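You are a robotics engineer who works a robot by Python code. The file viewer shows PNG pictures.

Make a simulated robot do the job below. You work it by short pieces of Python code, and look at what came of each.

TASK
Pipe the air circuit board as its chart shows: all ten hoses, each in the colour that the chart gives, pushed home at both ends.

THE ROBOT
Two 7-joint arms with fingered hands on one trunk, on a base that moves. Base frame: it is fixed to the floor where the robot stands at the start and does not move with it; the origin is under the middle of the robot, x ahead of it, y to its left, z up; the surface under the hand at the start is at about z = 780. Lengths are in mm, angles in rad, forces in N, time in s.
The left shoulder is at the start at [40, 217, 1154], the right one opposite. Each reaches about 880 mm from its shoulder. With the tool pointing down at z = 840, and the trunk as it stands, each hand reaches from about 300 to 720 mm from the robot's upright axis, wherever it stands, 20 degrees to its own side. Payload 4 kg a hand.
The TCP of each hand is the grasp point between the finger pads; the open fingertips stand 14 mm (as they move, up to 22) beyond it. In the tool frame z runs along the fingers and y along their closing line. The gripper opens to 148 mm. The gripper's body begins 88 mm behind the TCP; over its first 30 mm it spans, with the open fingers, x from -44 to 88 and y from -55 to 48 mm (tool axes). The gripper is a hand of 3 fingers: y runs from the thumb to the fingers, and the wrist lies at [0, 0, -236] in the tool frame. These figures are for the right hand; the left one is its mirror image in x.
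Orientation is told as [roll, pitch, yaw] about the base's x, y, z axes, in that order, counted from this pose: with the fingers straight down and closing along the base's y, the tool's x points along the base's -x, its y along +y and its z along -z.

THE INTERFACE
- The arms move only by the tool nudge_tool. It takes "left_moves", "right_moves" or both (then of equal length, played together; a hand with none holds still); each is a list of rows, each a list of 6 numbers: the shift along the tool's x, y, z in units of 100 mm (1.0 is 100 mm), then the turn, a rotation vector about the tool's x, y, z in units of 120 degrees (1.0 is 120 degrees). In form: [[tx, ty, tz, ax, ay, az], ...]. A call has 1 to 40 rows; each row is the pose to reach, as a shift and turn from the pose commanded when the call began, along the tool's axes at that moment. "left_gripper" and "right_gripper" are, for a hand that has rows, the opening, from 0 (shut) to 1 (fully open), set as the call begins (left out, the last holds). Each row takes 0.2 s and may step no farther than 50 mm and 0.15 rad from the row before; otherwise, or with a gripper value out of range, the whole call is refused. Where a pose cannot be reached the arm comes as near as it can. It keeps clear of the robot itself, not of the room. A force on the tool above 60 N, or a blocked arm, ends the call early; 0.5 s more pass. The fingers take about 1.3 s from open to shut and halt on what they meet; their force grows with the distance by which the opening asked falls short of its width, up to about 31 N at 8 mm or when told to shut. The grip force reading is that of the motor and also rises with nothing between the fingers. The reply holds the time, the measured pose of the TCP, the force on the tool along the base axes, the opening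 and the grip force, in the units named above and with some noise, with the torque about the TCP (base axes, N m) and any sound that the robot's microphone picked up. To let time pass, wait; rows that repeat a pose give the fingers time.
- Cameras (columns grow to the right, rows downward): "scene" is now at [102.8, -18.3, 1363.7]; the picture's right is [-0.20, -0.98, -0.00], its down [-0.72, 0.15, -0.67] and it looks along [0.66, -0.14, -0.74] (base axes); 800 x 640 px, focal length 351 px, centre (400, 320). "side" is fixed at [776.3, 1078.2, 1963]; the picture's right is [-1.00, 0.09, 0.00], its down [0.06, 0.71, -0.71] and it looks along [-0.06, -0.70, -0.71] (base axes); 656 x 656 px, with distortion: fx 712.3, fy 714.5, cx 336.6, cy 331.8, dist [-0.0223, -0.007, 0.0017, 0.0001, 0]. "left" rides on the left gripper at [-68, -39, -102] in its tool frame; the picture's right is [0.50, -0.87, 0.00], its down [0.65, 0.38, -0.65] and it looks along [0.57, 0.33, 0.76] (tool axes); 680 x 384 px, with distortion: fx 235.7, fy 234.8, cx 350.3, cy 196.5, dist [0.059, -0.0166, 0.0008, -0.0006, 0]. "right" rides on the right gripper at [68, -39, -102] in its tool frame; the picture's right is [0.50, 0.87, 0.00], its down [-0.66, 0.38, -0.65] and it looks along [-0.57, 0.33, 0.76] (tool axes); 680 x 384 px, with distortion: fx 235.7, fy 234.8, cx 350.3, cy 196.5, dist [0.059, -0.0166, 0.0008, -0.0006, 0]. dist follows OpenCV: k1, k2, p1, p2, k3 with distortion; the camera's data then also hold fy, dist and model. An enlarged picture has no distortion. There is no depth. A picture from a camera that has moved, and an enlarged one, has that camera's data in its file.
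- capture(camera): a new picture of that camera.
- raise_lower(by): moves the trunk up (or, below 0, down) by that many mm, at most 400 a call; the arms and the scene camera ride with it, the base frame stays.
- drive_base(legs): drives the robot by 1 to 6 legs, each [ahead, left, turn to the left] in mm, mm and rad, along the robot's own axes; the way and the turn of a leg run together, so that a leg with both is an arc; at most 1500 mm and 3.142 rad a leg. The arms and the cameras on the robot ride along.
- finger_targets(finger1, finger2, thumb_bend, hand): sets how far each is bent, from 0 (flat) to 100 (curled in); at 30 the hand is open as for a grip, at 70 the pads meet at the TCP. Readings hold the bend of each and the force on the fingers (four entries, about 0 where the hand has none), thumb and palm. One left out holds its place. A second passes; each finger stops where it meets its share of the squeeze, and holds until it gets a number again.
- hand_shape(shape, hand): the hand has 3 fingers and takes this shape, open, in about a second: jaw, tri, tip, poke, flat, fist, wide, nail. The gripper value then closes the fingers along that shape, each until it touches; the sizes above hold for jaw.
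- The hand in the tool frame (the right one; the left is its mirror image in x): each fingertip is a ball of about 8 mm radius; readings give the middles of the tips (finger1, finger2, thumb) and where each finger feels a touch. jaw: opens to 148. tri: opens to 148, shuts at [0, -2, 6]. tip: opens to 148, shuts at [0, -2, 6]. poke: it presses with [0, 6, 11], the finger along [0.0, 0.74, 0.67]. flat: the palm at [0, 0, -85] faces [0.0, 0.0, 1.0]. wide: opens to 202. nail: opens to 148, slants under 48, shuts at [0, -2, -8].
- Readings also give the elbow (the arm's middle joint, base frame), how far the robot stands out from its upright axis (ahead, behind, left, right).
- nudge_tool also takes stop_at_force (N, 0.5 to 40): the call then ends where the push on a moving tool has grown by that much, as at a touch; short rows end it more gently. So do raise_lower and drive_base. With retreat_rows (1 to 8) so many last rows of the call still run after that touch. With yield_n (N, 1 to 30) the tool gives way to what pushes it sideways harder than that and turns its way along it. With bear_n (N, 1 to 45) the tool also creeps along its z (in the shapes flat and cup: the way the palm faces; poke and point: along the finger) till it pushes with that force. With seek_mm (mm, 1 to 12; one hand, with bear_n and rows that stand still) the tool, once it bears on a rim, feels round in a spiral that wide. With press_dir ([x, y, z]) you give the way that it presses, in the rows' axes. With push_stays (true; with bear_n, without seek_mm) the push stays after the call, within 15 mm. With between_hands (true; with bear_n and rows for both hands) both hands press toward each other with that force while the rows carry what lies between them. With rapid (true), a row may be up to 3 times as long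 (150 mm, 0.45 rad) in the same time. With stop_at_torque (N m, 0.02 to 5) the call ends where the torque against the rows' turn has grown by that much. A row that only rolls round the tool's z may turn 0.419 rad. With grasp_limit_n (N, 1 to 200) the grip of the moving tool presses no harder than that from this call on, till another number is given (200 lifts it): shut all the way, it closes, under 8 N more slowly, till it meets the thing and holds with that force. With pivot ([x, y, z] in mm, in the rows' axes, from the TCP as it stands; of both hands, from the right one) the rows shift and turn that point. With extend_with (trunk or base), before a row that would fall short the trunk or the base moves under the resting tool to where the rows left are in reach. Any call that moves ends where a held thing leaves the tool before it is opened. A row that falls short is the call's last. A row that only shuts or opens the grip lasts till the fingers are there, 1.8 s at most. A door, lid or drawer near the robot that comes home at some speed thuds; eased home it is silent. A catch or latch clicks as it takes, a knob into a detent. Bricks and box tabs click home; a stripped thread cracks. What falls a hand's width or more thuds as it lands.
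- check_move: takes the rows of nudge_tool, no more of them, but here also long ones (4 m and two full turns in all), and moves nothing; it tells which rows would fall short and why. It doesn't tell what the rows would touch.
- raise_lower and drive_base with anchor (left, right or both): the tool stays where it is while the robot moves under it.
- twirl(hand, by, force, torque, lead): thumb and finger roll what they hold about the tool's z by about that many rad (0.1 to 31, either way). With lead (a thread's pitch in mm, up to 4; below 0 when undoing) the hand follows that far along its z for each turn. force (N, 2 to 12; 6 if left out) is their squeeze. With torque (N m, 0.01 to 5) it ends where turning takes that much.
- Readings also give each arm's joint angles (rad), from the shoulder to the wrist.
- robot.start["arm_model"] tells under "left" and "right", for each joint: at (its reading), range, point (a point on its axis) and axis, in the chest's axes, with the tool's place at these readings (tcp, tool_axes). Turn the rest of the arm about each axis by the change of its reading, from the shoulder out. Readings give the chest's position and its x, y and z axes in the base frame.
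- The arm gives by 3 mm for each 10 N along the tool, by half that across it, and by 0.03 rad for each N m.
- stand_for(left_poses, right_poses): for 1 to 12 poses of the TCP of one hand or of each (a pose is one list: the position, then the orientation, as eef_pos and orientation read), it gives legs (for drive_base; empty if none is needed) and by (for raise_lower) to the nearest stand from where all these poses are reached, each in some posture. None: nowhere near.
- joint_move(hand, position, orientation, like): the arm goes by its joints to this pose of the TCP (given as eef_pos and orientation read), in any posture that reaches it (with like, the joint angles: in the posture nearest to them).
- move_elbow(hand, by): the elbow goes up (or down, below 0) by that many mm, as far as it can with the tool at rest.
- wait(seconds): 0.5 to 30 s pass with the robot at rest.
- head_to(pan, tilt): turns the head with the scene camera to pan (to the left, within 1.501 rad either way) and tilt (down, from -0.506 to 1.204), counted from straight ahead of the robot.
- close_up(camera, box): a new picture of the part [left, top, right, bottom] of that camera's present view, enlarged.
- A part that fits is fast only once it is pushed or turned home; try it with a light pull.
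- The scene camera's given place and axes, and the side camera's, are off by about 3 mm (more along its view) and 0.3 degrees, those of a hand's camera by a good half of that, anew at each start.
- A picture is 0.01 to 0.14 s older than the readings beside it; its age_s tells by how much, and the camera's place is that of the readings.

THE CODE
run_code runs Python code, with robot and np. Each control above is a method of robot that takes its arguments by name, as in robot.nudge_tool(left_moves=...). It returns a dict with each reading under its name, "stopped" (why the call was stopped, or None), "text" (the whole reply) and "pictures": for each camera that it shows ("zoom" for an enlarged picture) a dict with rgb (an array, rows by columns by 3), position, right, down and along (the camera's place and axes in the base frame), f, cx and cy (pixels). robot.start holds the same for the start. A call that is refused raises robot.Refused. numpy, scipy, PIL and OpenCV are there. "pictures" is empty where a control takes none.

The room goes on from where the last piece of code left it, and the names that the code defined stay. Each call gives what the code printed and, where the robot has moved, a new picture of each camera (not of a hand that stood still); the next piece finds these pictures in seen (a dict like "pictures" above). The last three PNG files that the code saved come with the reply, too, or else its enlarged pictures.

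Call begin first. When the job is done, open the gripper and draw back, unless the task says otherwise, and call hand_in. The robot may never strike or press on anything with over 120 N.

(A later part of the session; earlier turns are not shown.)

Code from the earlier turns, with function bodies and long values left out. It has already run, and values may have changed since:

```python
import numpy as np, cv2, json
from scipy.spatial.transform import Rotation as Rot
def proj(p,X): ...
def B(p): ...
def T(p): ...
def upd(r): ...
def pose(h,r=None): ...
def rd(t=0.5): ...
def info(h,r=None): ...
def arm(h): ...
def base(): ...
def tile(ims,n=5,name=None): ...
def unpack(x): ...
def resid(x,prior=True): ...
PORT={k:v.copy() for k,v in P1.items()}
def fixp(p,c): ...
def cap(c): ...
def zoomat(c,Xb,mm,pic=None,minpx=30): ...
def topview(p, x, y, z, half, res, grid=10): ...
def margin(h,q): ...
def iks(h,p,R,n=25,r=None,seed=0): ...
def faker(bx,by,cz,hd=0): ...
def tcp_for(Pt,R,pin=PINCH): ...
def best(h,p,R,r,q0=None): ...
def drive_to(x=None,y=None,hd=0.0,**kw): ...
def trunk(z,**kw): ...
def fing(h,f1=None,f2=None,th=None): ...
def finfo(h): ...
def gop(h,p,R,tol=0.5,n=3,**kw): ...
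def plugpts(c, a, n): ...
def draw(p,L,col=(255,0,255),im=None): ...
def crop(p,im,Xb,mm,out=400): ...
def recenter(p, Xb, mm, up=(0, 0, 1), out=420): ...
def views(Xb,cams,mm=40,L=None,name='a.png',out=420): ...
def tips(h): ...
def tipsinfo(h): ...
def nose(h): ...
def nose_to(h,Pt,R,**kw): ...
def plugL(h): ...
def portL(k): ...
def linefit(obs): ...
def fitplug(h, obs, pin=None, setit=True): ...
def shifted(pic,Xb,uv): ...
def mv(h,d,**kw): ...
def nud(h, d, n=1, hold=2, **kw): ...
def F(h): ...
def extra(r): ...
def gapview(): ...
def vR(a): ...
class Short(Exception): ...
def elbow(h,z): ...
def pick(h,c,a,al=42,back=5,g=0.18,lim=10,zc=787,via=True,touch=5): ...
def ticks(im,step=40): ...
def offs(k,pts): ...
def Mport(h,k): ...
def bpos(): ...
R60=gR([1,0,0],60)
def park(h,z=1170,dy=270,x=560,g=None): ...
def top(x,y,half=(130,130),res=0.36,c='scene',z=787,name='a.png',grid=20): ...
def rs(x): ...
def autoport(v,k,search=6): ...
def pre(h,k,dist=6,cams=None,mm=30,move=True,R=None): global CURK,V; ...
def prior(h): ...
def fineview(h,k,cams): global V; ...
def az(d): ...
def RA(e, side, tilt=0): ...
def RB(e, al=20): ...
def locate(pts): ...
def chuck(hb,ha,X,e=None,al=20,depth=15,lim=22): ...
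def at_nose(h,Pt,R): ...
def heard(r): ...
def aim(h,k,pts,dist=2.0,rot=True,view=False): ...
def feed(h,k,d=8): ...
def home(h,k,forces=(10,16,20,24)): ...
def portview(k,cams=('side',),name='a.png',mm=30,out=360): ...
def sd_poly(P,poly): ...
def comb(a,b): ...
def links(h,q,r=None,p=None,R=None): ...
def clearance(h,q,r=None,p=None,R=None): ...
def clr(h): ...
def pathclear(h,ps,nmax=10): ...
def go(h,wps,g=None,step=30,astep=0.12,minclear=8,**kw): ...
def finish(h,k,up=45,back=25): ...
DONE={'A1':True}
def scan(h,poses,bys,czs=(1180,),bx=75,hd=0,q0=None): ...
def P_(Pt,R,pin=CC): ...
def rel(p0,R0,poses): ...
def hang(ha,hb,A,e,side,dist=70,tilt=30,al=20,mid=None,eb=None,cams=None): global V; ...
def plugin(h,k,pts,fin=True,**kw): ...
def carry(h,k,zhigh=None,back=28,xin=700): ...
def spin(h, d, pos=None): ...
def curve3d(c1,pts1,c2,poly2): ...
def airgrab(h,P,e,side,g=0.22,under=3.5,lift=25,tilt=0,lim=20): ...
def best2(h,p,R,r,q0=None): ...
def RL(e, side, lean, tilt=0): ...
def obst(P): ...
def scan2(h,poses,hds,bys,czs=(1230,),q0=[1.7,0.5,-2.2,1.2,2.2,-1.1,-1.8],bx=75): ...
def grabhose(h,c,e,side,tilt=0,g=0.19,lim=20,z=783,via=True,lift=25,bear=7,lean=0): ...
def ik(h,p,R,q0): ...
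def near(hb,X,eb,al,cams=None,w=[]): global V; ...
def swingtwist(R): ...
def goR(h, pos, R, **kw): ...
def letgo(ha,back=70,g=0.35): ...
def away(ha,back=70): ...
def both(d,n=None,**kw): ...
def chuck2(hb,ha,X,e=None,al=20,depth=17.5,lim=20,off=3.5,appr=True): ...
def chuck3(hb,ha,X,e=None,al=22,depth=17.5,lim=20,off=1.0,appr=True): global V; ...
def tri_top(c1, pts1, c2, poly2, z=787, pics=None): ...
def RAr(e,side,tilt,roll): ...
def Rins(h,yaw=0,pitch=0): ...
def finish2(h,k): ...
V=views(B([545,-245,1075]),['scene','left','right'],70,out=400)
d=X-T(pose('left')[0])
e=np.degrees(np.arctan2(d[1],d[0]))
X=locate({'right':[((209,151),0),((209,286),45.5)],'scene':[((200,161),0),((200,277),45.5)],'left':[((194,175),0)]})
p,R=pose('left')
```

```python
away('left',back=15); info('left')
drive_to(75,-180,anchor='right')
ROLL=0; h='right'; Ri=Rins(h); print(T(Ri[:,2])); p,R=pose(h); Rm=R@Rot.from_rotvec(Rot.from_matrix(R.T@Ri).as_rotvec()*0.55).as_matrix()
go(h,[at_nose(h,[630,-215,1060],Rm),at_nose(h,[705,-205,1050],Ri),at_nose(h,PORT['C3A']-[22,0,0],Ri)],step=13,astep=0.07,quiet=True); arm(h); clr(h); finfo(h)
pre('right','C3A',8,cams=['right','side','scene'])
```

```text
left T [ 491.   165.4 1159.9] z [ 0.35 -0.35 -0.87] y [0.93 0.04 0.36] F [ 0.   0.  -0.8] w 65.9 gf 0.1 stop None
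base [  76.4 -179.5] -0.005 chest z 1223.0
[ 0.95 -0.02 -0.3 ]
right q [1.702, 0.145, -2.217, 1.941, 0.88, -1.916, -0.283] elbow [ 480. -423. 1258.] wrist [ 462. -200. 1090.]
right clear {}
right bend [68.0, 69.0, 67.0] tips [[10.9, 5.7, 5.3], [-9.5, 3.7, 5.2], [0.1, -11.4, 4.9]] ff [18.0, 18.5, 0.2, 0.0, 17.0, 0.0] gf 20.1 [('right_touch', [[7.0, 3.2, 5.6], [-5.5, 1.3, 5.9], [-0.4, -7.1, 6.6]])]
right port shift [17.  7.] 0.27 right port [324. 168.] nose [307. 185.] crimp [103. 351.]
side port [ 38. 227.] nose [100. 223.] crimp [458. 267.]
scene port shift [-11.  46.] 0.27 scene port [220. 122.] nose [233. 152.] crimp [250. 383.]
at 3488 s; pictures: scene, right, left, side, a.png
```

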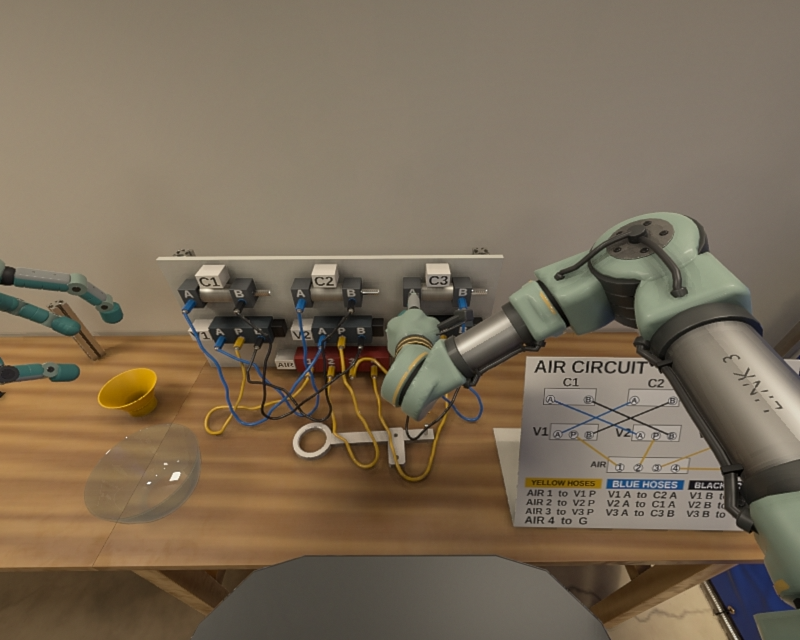

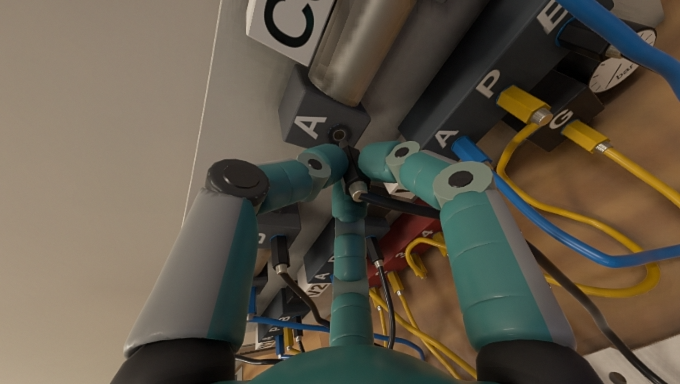

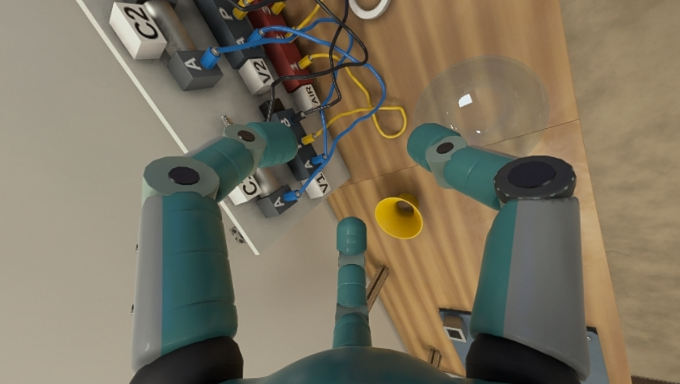

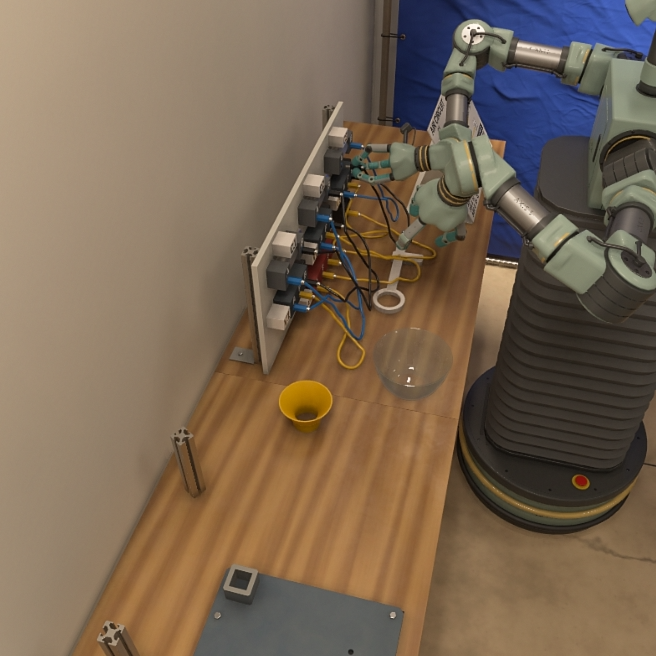

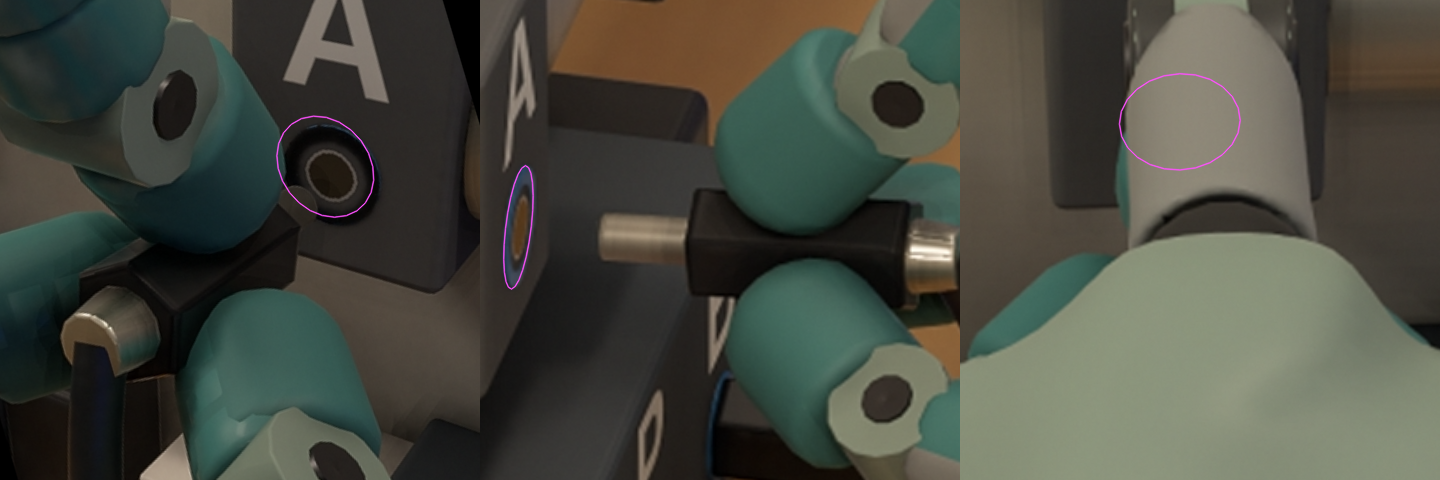

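```python
V['right']['cx']+=8; V['right']['cy']+=7
ok=plugin('right','C3A',{'right':[((297,206),0.4),((90,343),46)],'side':[((122,236),0.4),((210,242),12),((450,256),None)]},fin=False)
clr('right')
```

```text
nose [-1.78 -6.19 32.  ] ax [-0.02 -0.22  0.98] world [ 736.85 -205.04 1016.2 ] [ 1.   -0.   -0.08] res 0.23
tool z [ 0.98 -0.02 -0.22]
right clear {}
feed [ 8.4  1.1 -0.5] F [-3.6 -0.8 -0.5] None []
10 [4.6 0.  0.9] [-6.4 -0.6 -0.4] [-0.02 -0.   -0.03] None []
16 [ 8.7 -0.4  0.8] [-11.4  -1.5   0.1] [-0.01 -0.03  0.03] None ['heard: snap']
snap True
right clear {}
at 3495 s; pictures: scene, right, side
```

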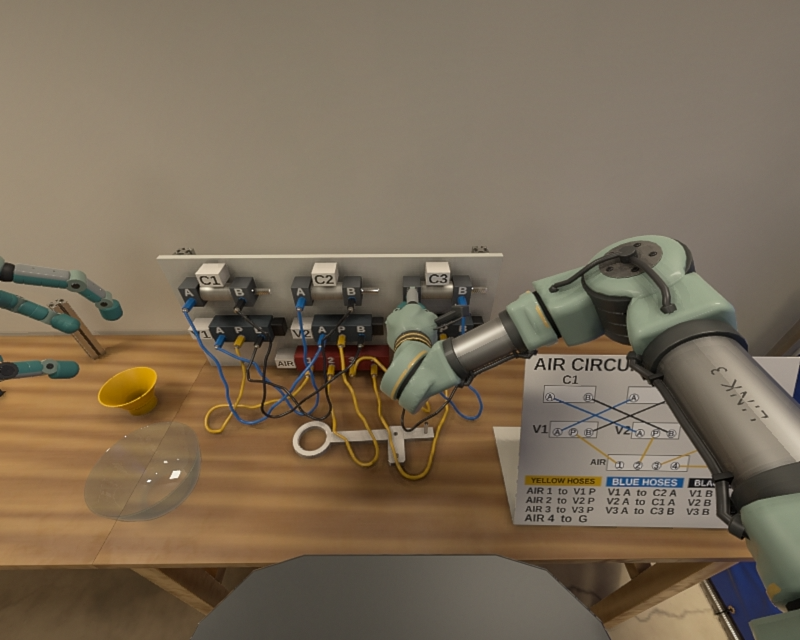

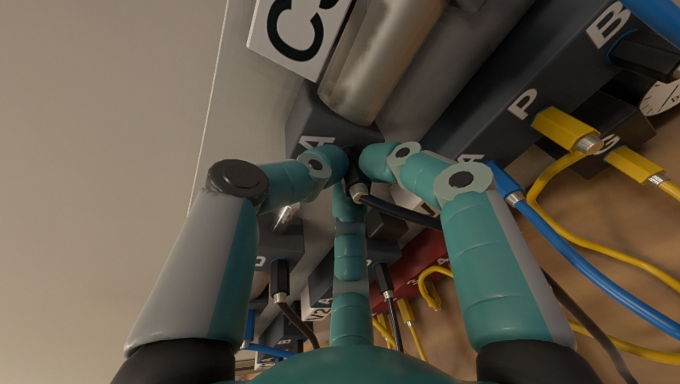

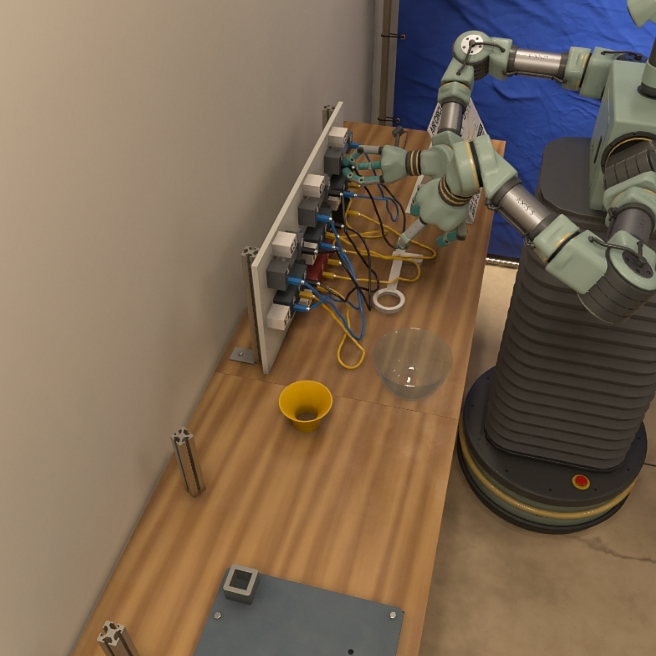

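```python
finish('right','C3A'); portview('C3A',('side','right')); print(DONE)
```

```text
pull [ 6.2  0.7 -1.4]
held True F after [-0.3 -0.4 -0.5]
{'A1': True, 'V1P': np.True_, 'A4': np.True_, 'G': np.True_, 'A3': np.True_, 'V3P': np.True_, 'A2': np.True_, 'V2P': np.True_, 'V2A': np.True_, 'C2A': np.True_, 'V1A': np.True_, 'C1A': np.True_, 'V2B': np.True_, 'C2B': np.True_, 'V1B': np.True_, 'C1B': np.True_, 'V3A': np.True_, 'V3B': np.True_, 'C3B': np.True_, 'C3A': np.True_}
at 3502 s; pictures: scene, right, side, a.png
```

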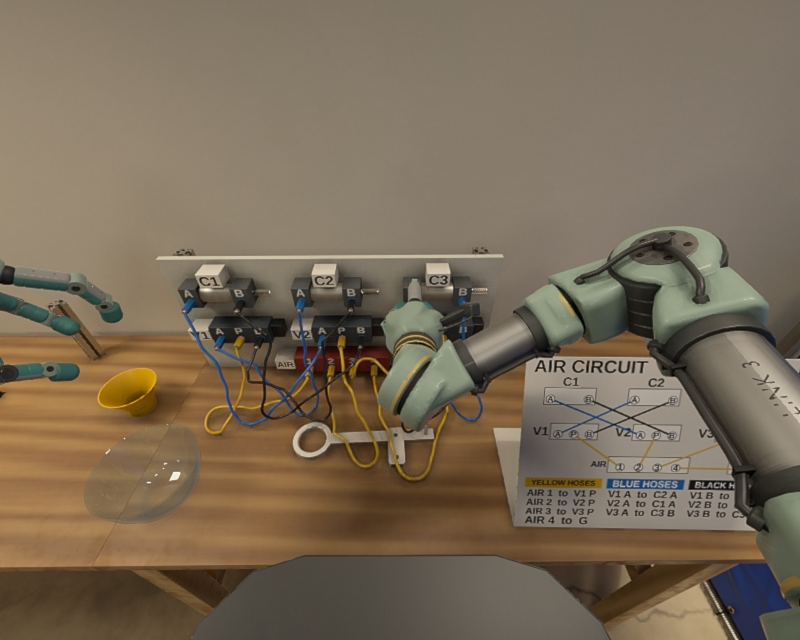

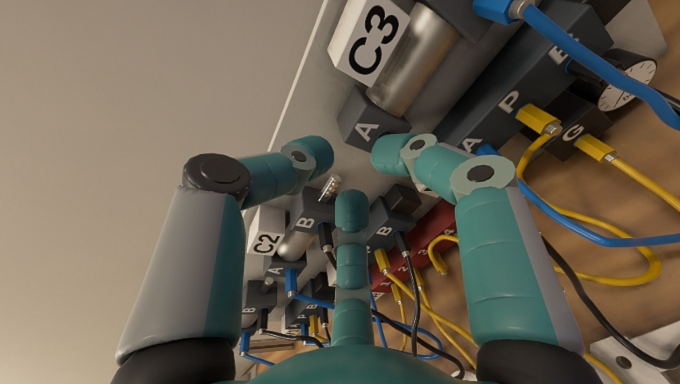

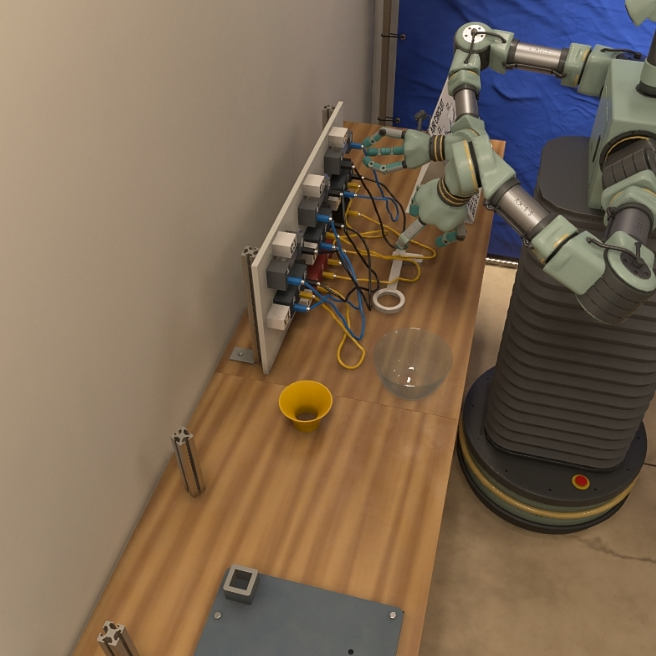

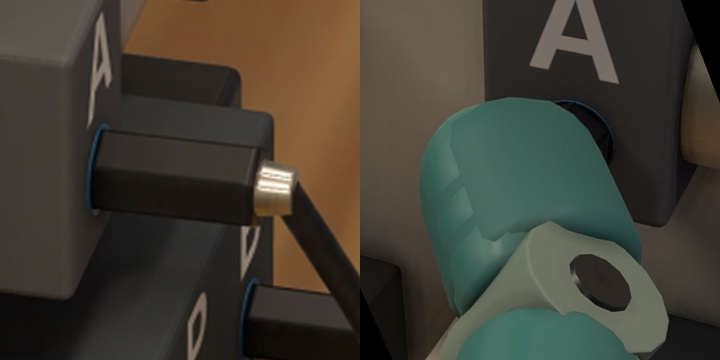

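```python
nud('right',[-20,0,25]); b=bpos()
go('right',[(B([590,-230,1170]),R60),(B([520,b[1]-300,1250]),R60)],g=0.6,quiet=True); info('right')
p,R=pose('left'); go('left',[(B([480,b[1]+340,1250]),R)],quiet=True)
drive_to(75,-40)
z=robot.close_up(camera='scene',box=[230,240,630,500]); im=z['pictures']['zoom']['rgb']; print(im.shape)
from PIL import Image
Image.fromarray(im).save('a.png')
z=robot.close_up(camera='side',box=[250,120,450,380]); Image.fromarray(z['pictures']['zoom']['rgb']).save('b.png')
```

```text
right T [ 519.  -481.2 1253.5] z [ 0.5   0.   -0.87] y [-0.87  0.   -0.5 ] F [0.5 0.4 0. ] w 88.7 gf 0.0 stop None
base [ 77.3 -34.1] -0.006 chest z 1231.3
(640, 800, 3)
at 3510 s; pictures: scene, right, left, side, a.png, b.png
```

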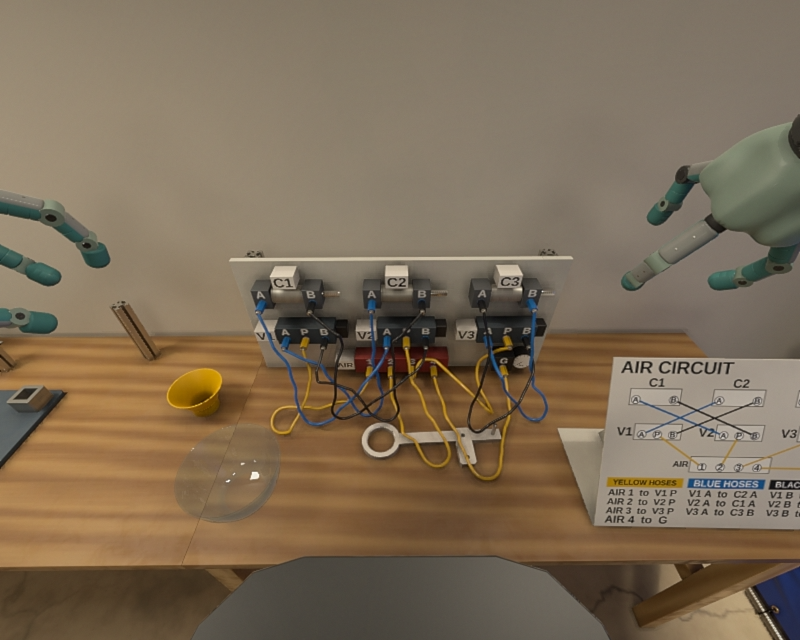

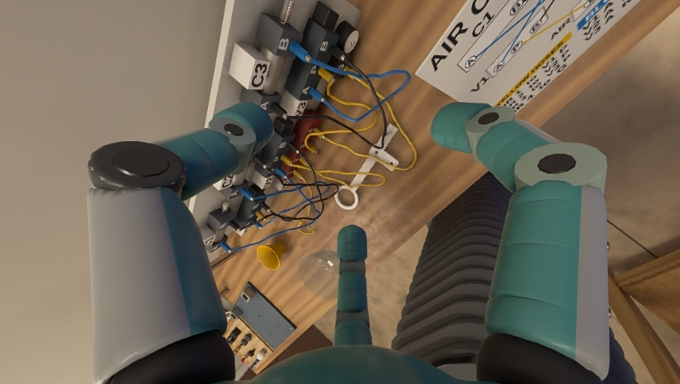

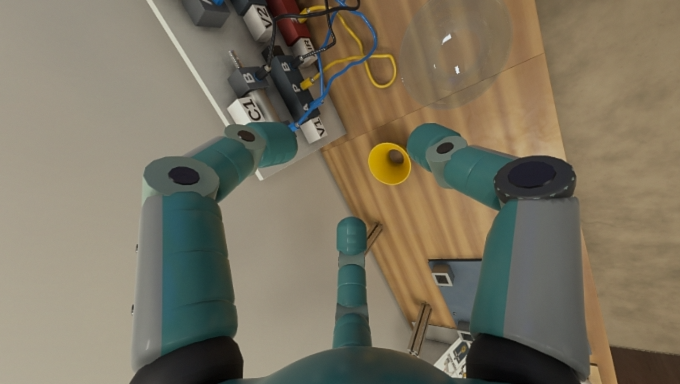

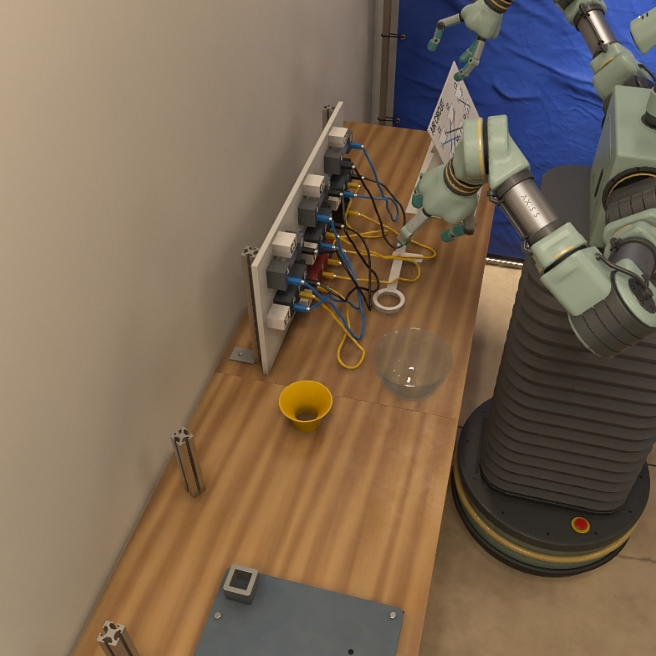

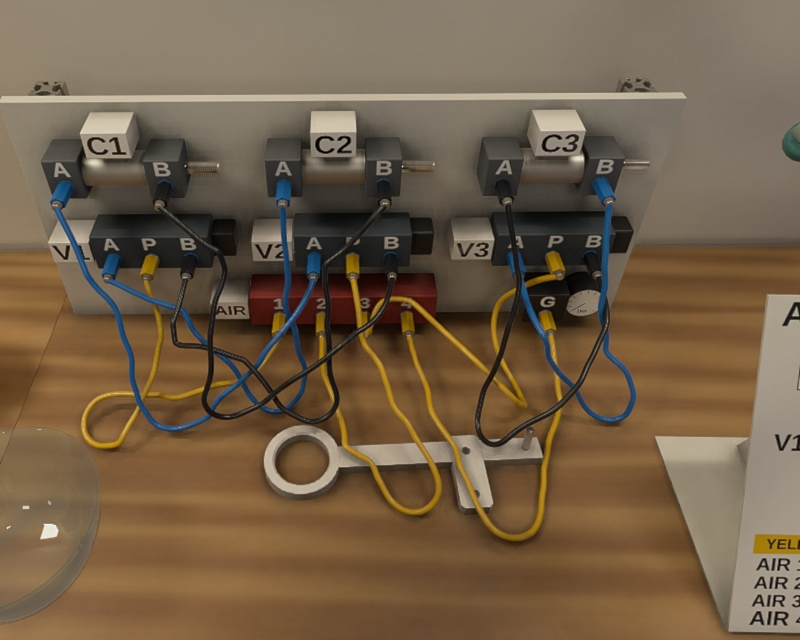

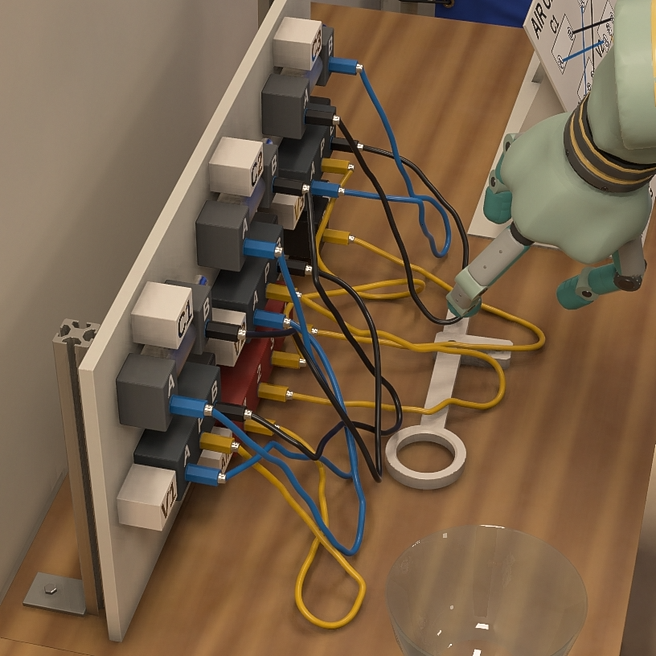

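```python
z=robot.close_up(camera='scene',box=[255,290,445,442]); Image.fromarray(z['pictures']['zoom']['rgb']).save('a.png')
drive_to(75,-330)
z=robot.close_up(camera='scene',box=[430,340,720,540]); Image.fromarray(z['pictures']['zoom']['rgb']).save('b.png')
z=robot.close_up(camera='scene',box=[90,270,440,500]); Image.fromarray(z['pictures']['zoom']['rgb']).save('c.png')
```

```text
base [  77.3 -331.4] -0.005 chest z 1231.2
at 3513 s; pictures: scene, right, left, side, a.png, b.png, c.png
```

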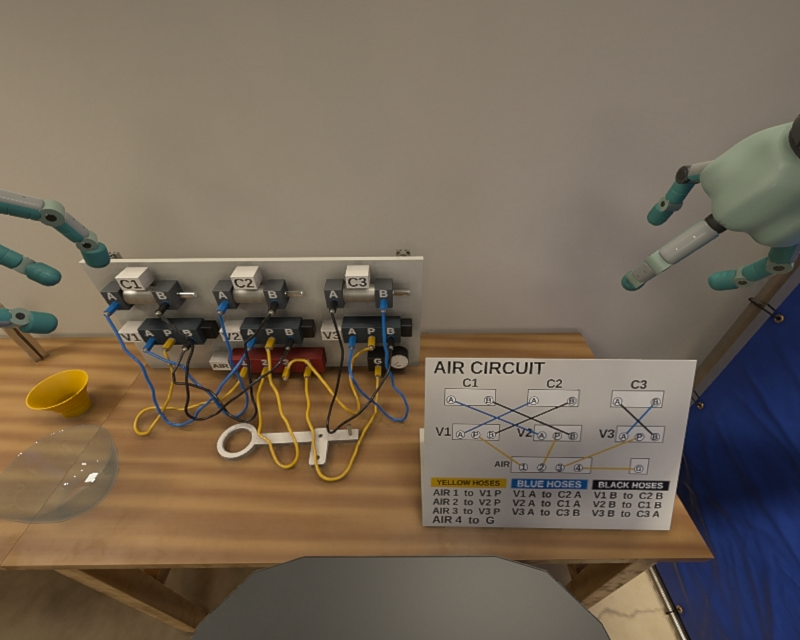

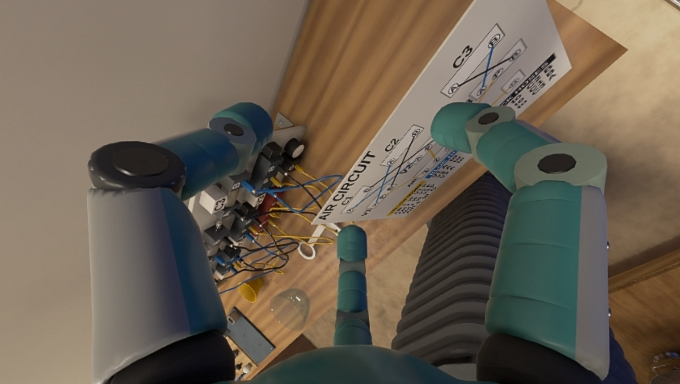

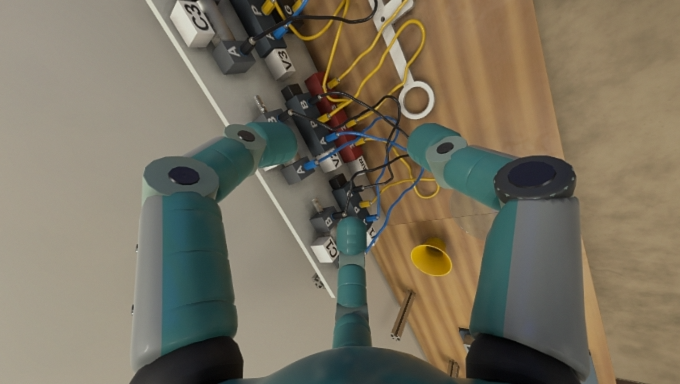

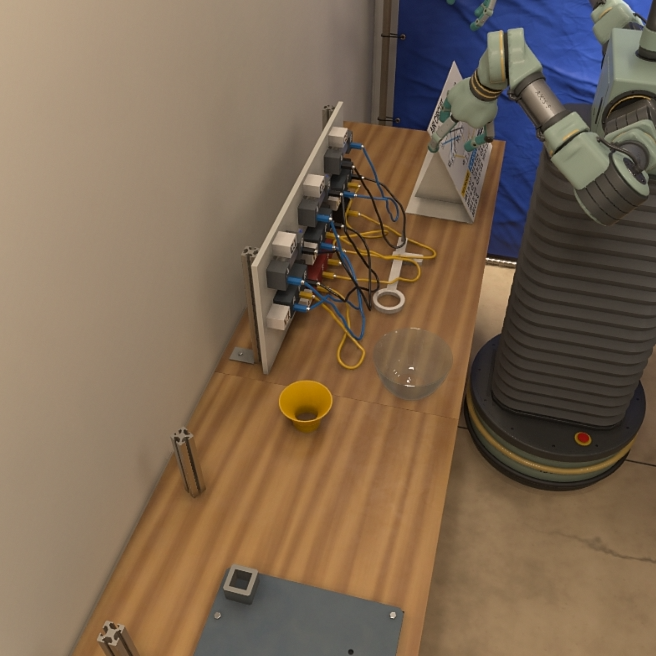

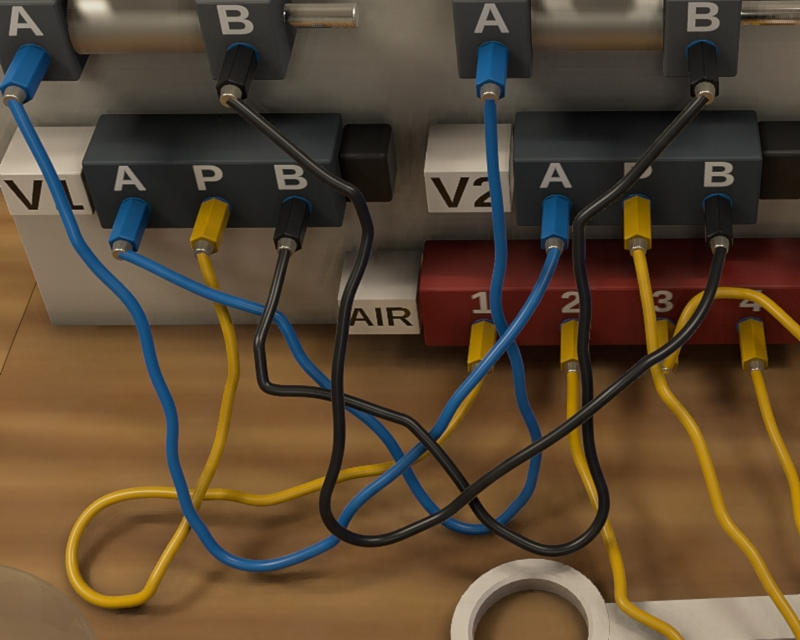

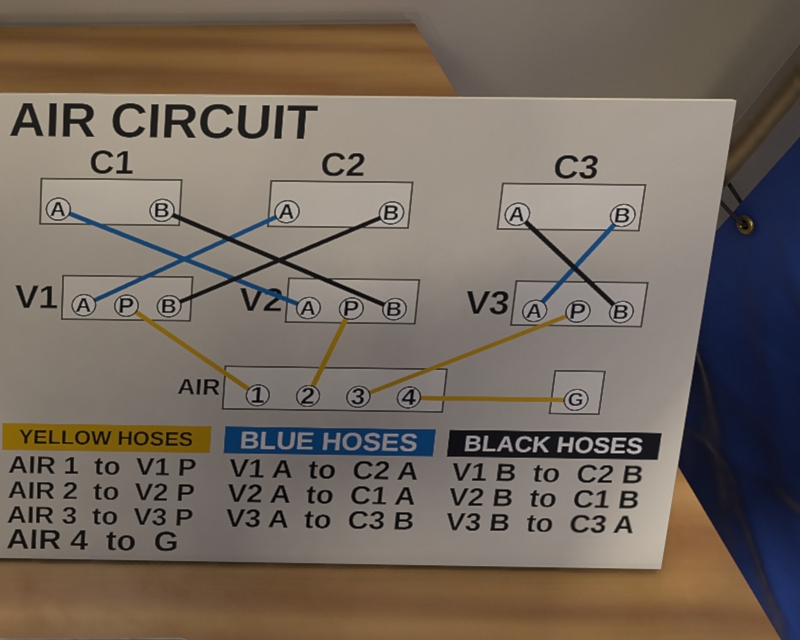

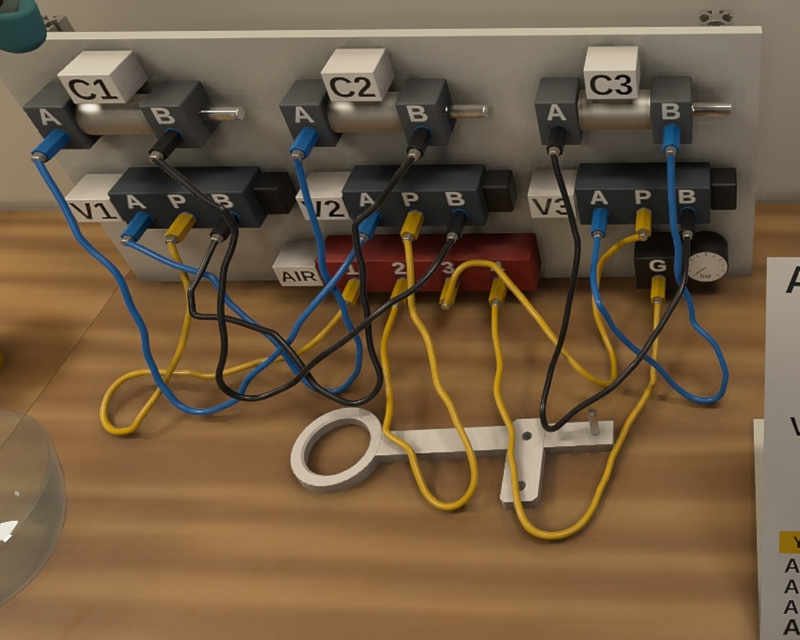

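```python
ims=[]
for k in ['C1A','C1B','C2A','C2B','C3A','C3B','V1A','V1P','V1B','V2A','V2P','V2B','V3A','V3P','V3B','A1','A2','A3','A4','G']:
    v=views(B(PORT[k]-[14,0,0]),['side'],28,None,name=None,out=240)['side']; im=v['rgb'].copy()
    for s in (0,34):
        u=proj(v,B(PORT[k]-[s,0,0])); cv2.circle(im,(int(u[0]),int(u[1])),2,(255,0,255),-1)
    cv2.putText(im,k,(5,20),cv2.FONT_HERSHEY_SIMPLEX,0.6,(0,255,0),2); ims.append(im)
tile(ims,5,'a.png')
a=robot.start['pictures']['side']['rgb']; b_=cap('side')['rgb']
sub=lambda im: cv2.resize(im[50:480,170:520],None,fx=1.7,fy=1.7,interpolation=cv2.INTER_CUBIC)
tile([sub(a),sub(b_)],2,'b.png')
```

```text
at 3513 s; pictures: a.png, b.png
```

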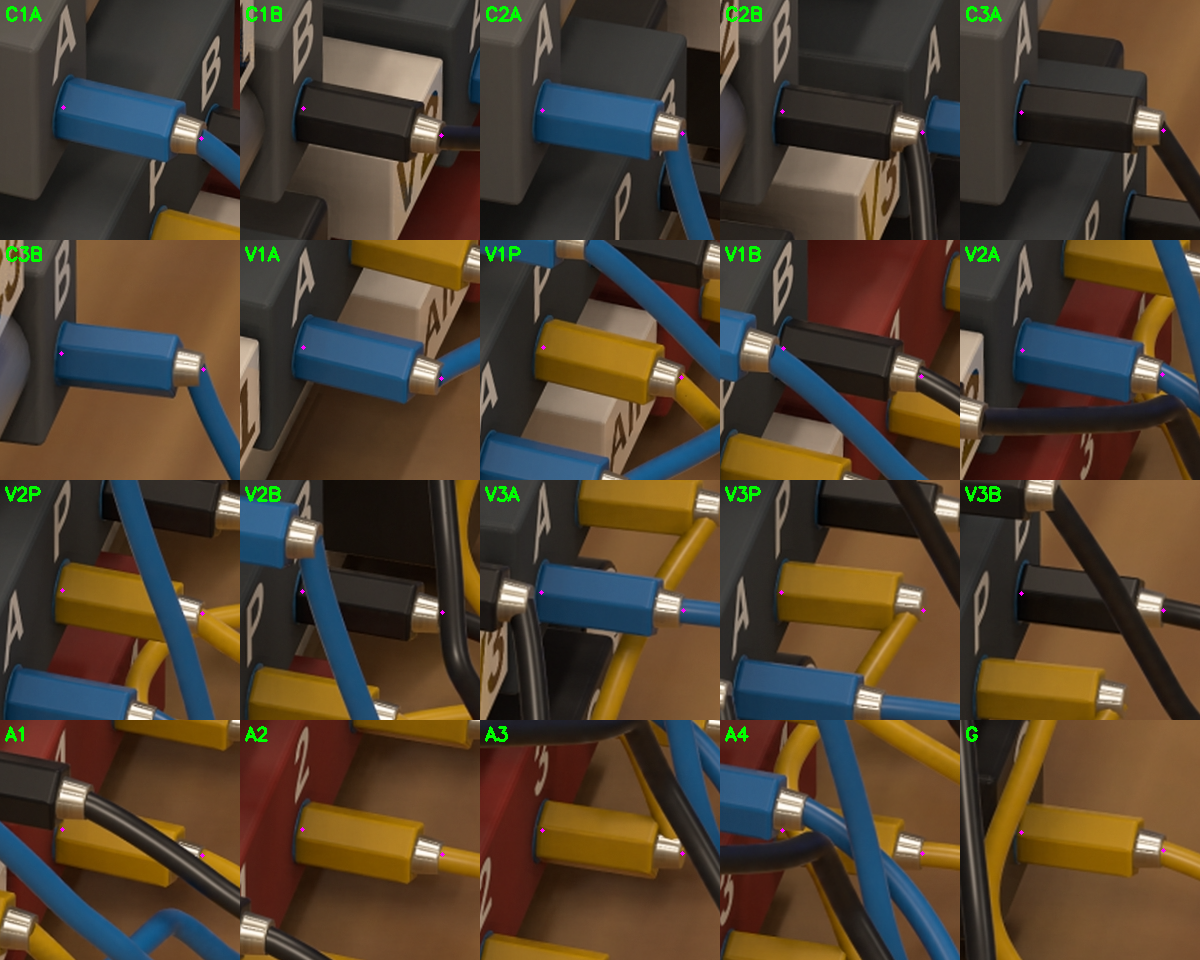

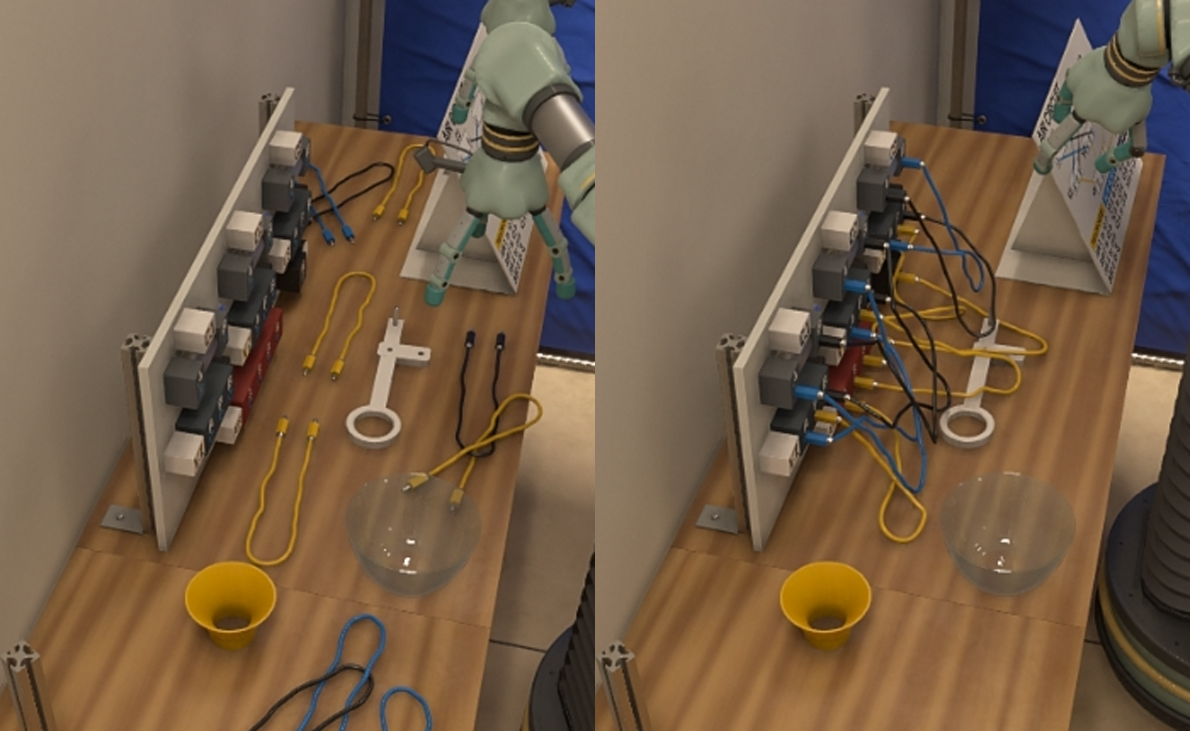

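```python
drive_to(75,-120)
upd(robot.nudge_tool(left_moves=[[0]*6]*6,right_moves=[[0]*6]*6,left_gripper=1.0,right_gripper=1.0))
drive_to(-10,-120); rd(3); info('left'); info('right'); clr('left'); clr('right')
z=robot.close_up(camera='scene',box=[200,240,600,520]); Image.fromarray(z['pictures']['zoom']['rgb']).save('a.png')
```

```text
base [  71.  -123.8] -0.008 chest z 1231.9
base [  -9.3 -119. ] -0.006 chest z 1232.5
left T [ 393.8  217.6 1252.1] z [ 0.35 -0.35 -0.87] y [0.93 0.04 0.36] F [0.8 0.4 0.8] w 145.6 gf 0.0 stop None
right T [ 434.  -422.3 1251.8] z [ 0.5  -0.   -0.87] y [-0.87  0.   -0.5 ] F [-0.9 -0.5  0.1] w 147.3 gf 0.0 stop None
left clear {}
right clear {}
at 3523 s; pictures: scene, right, left, side, a.png
```

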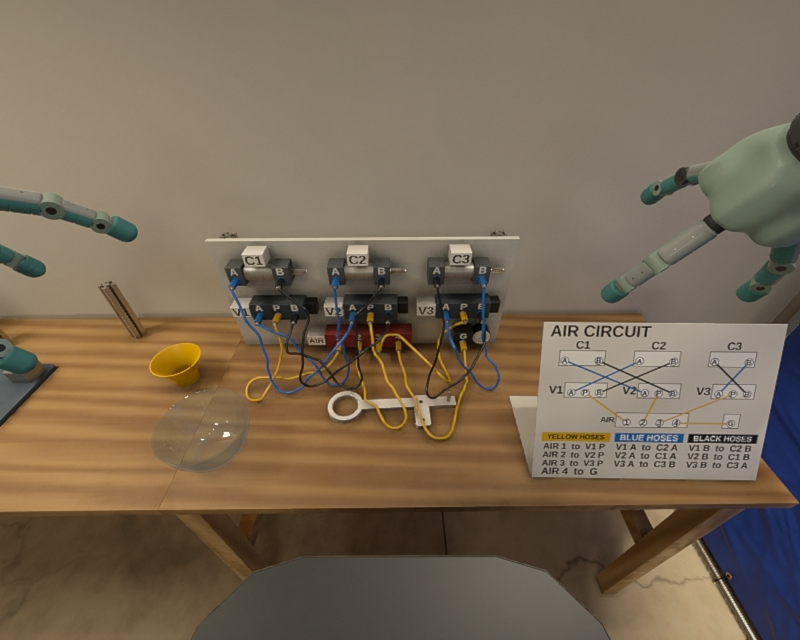

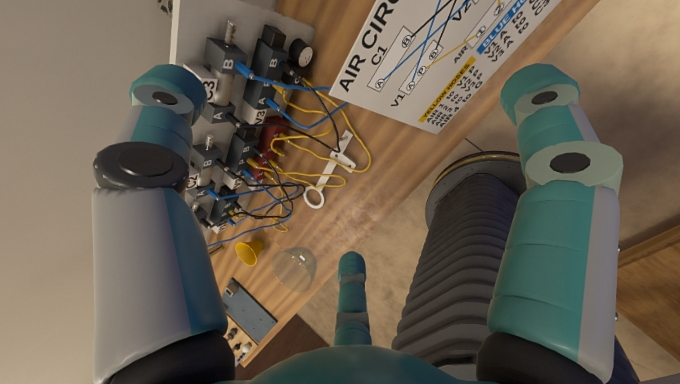

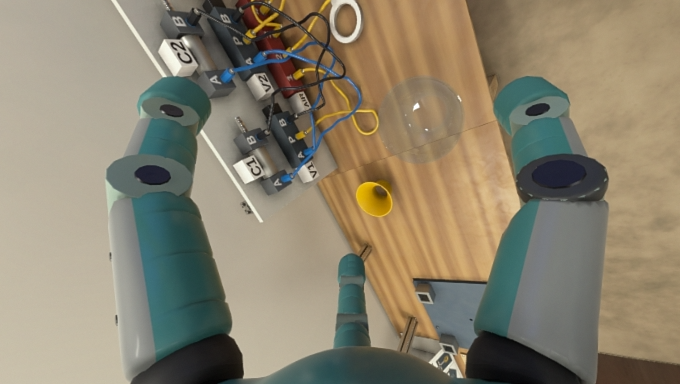

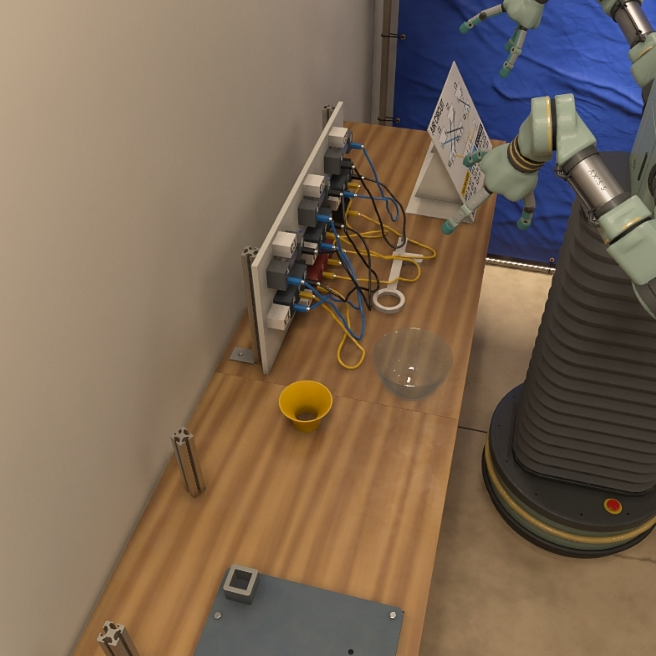

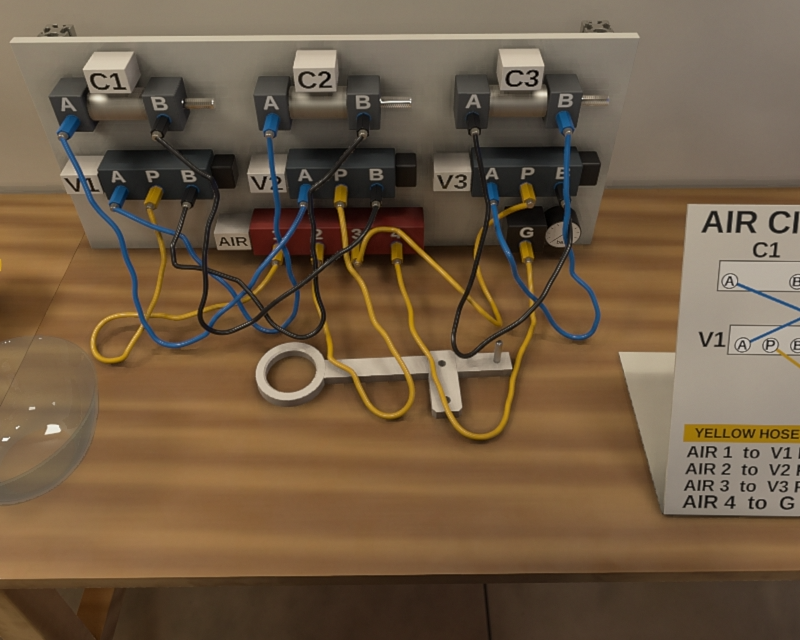

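Request:
hand_in()

```text
Handed in.
```

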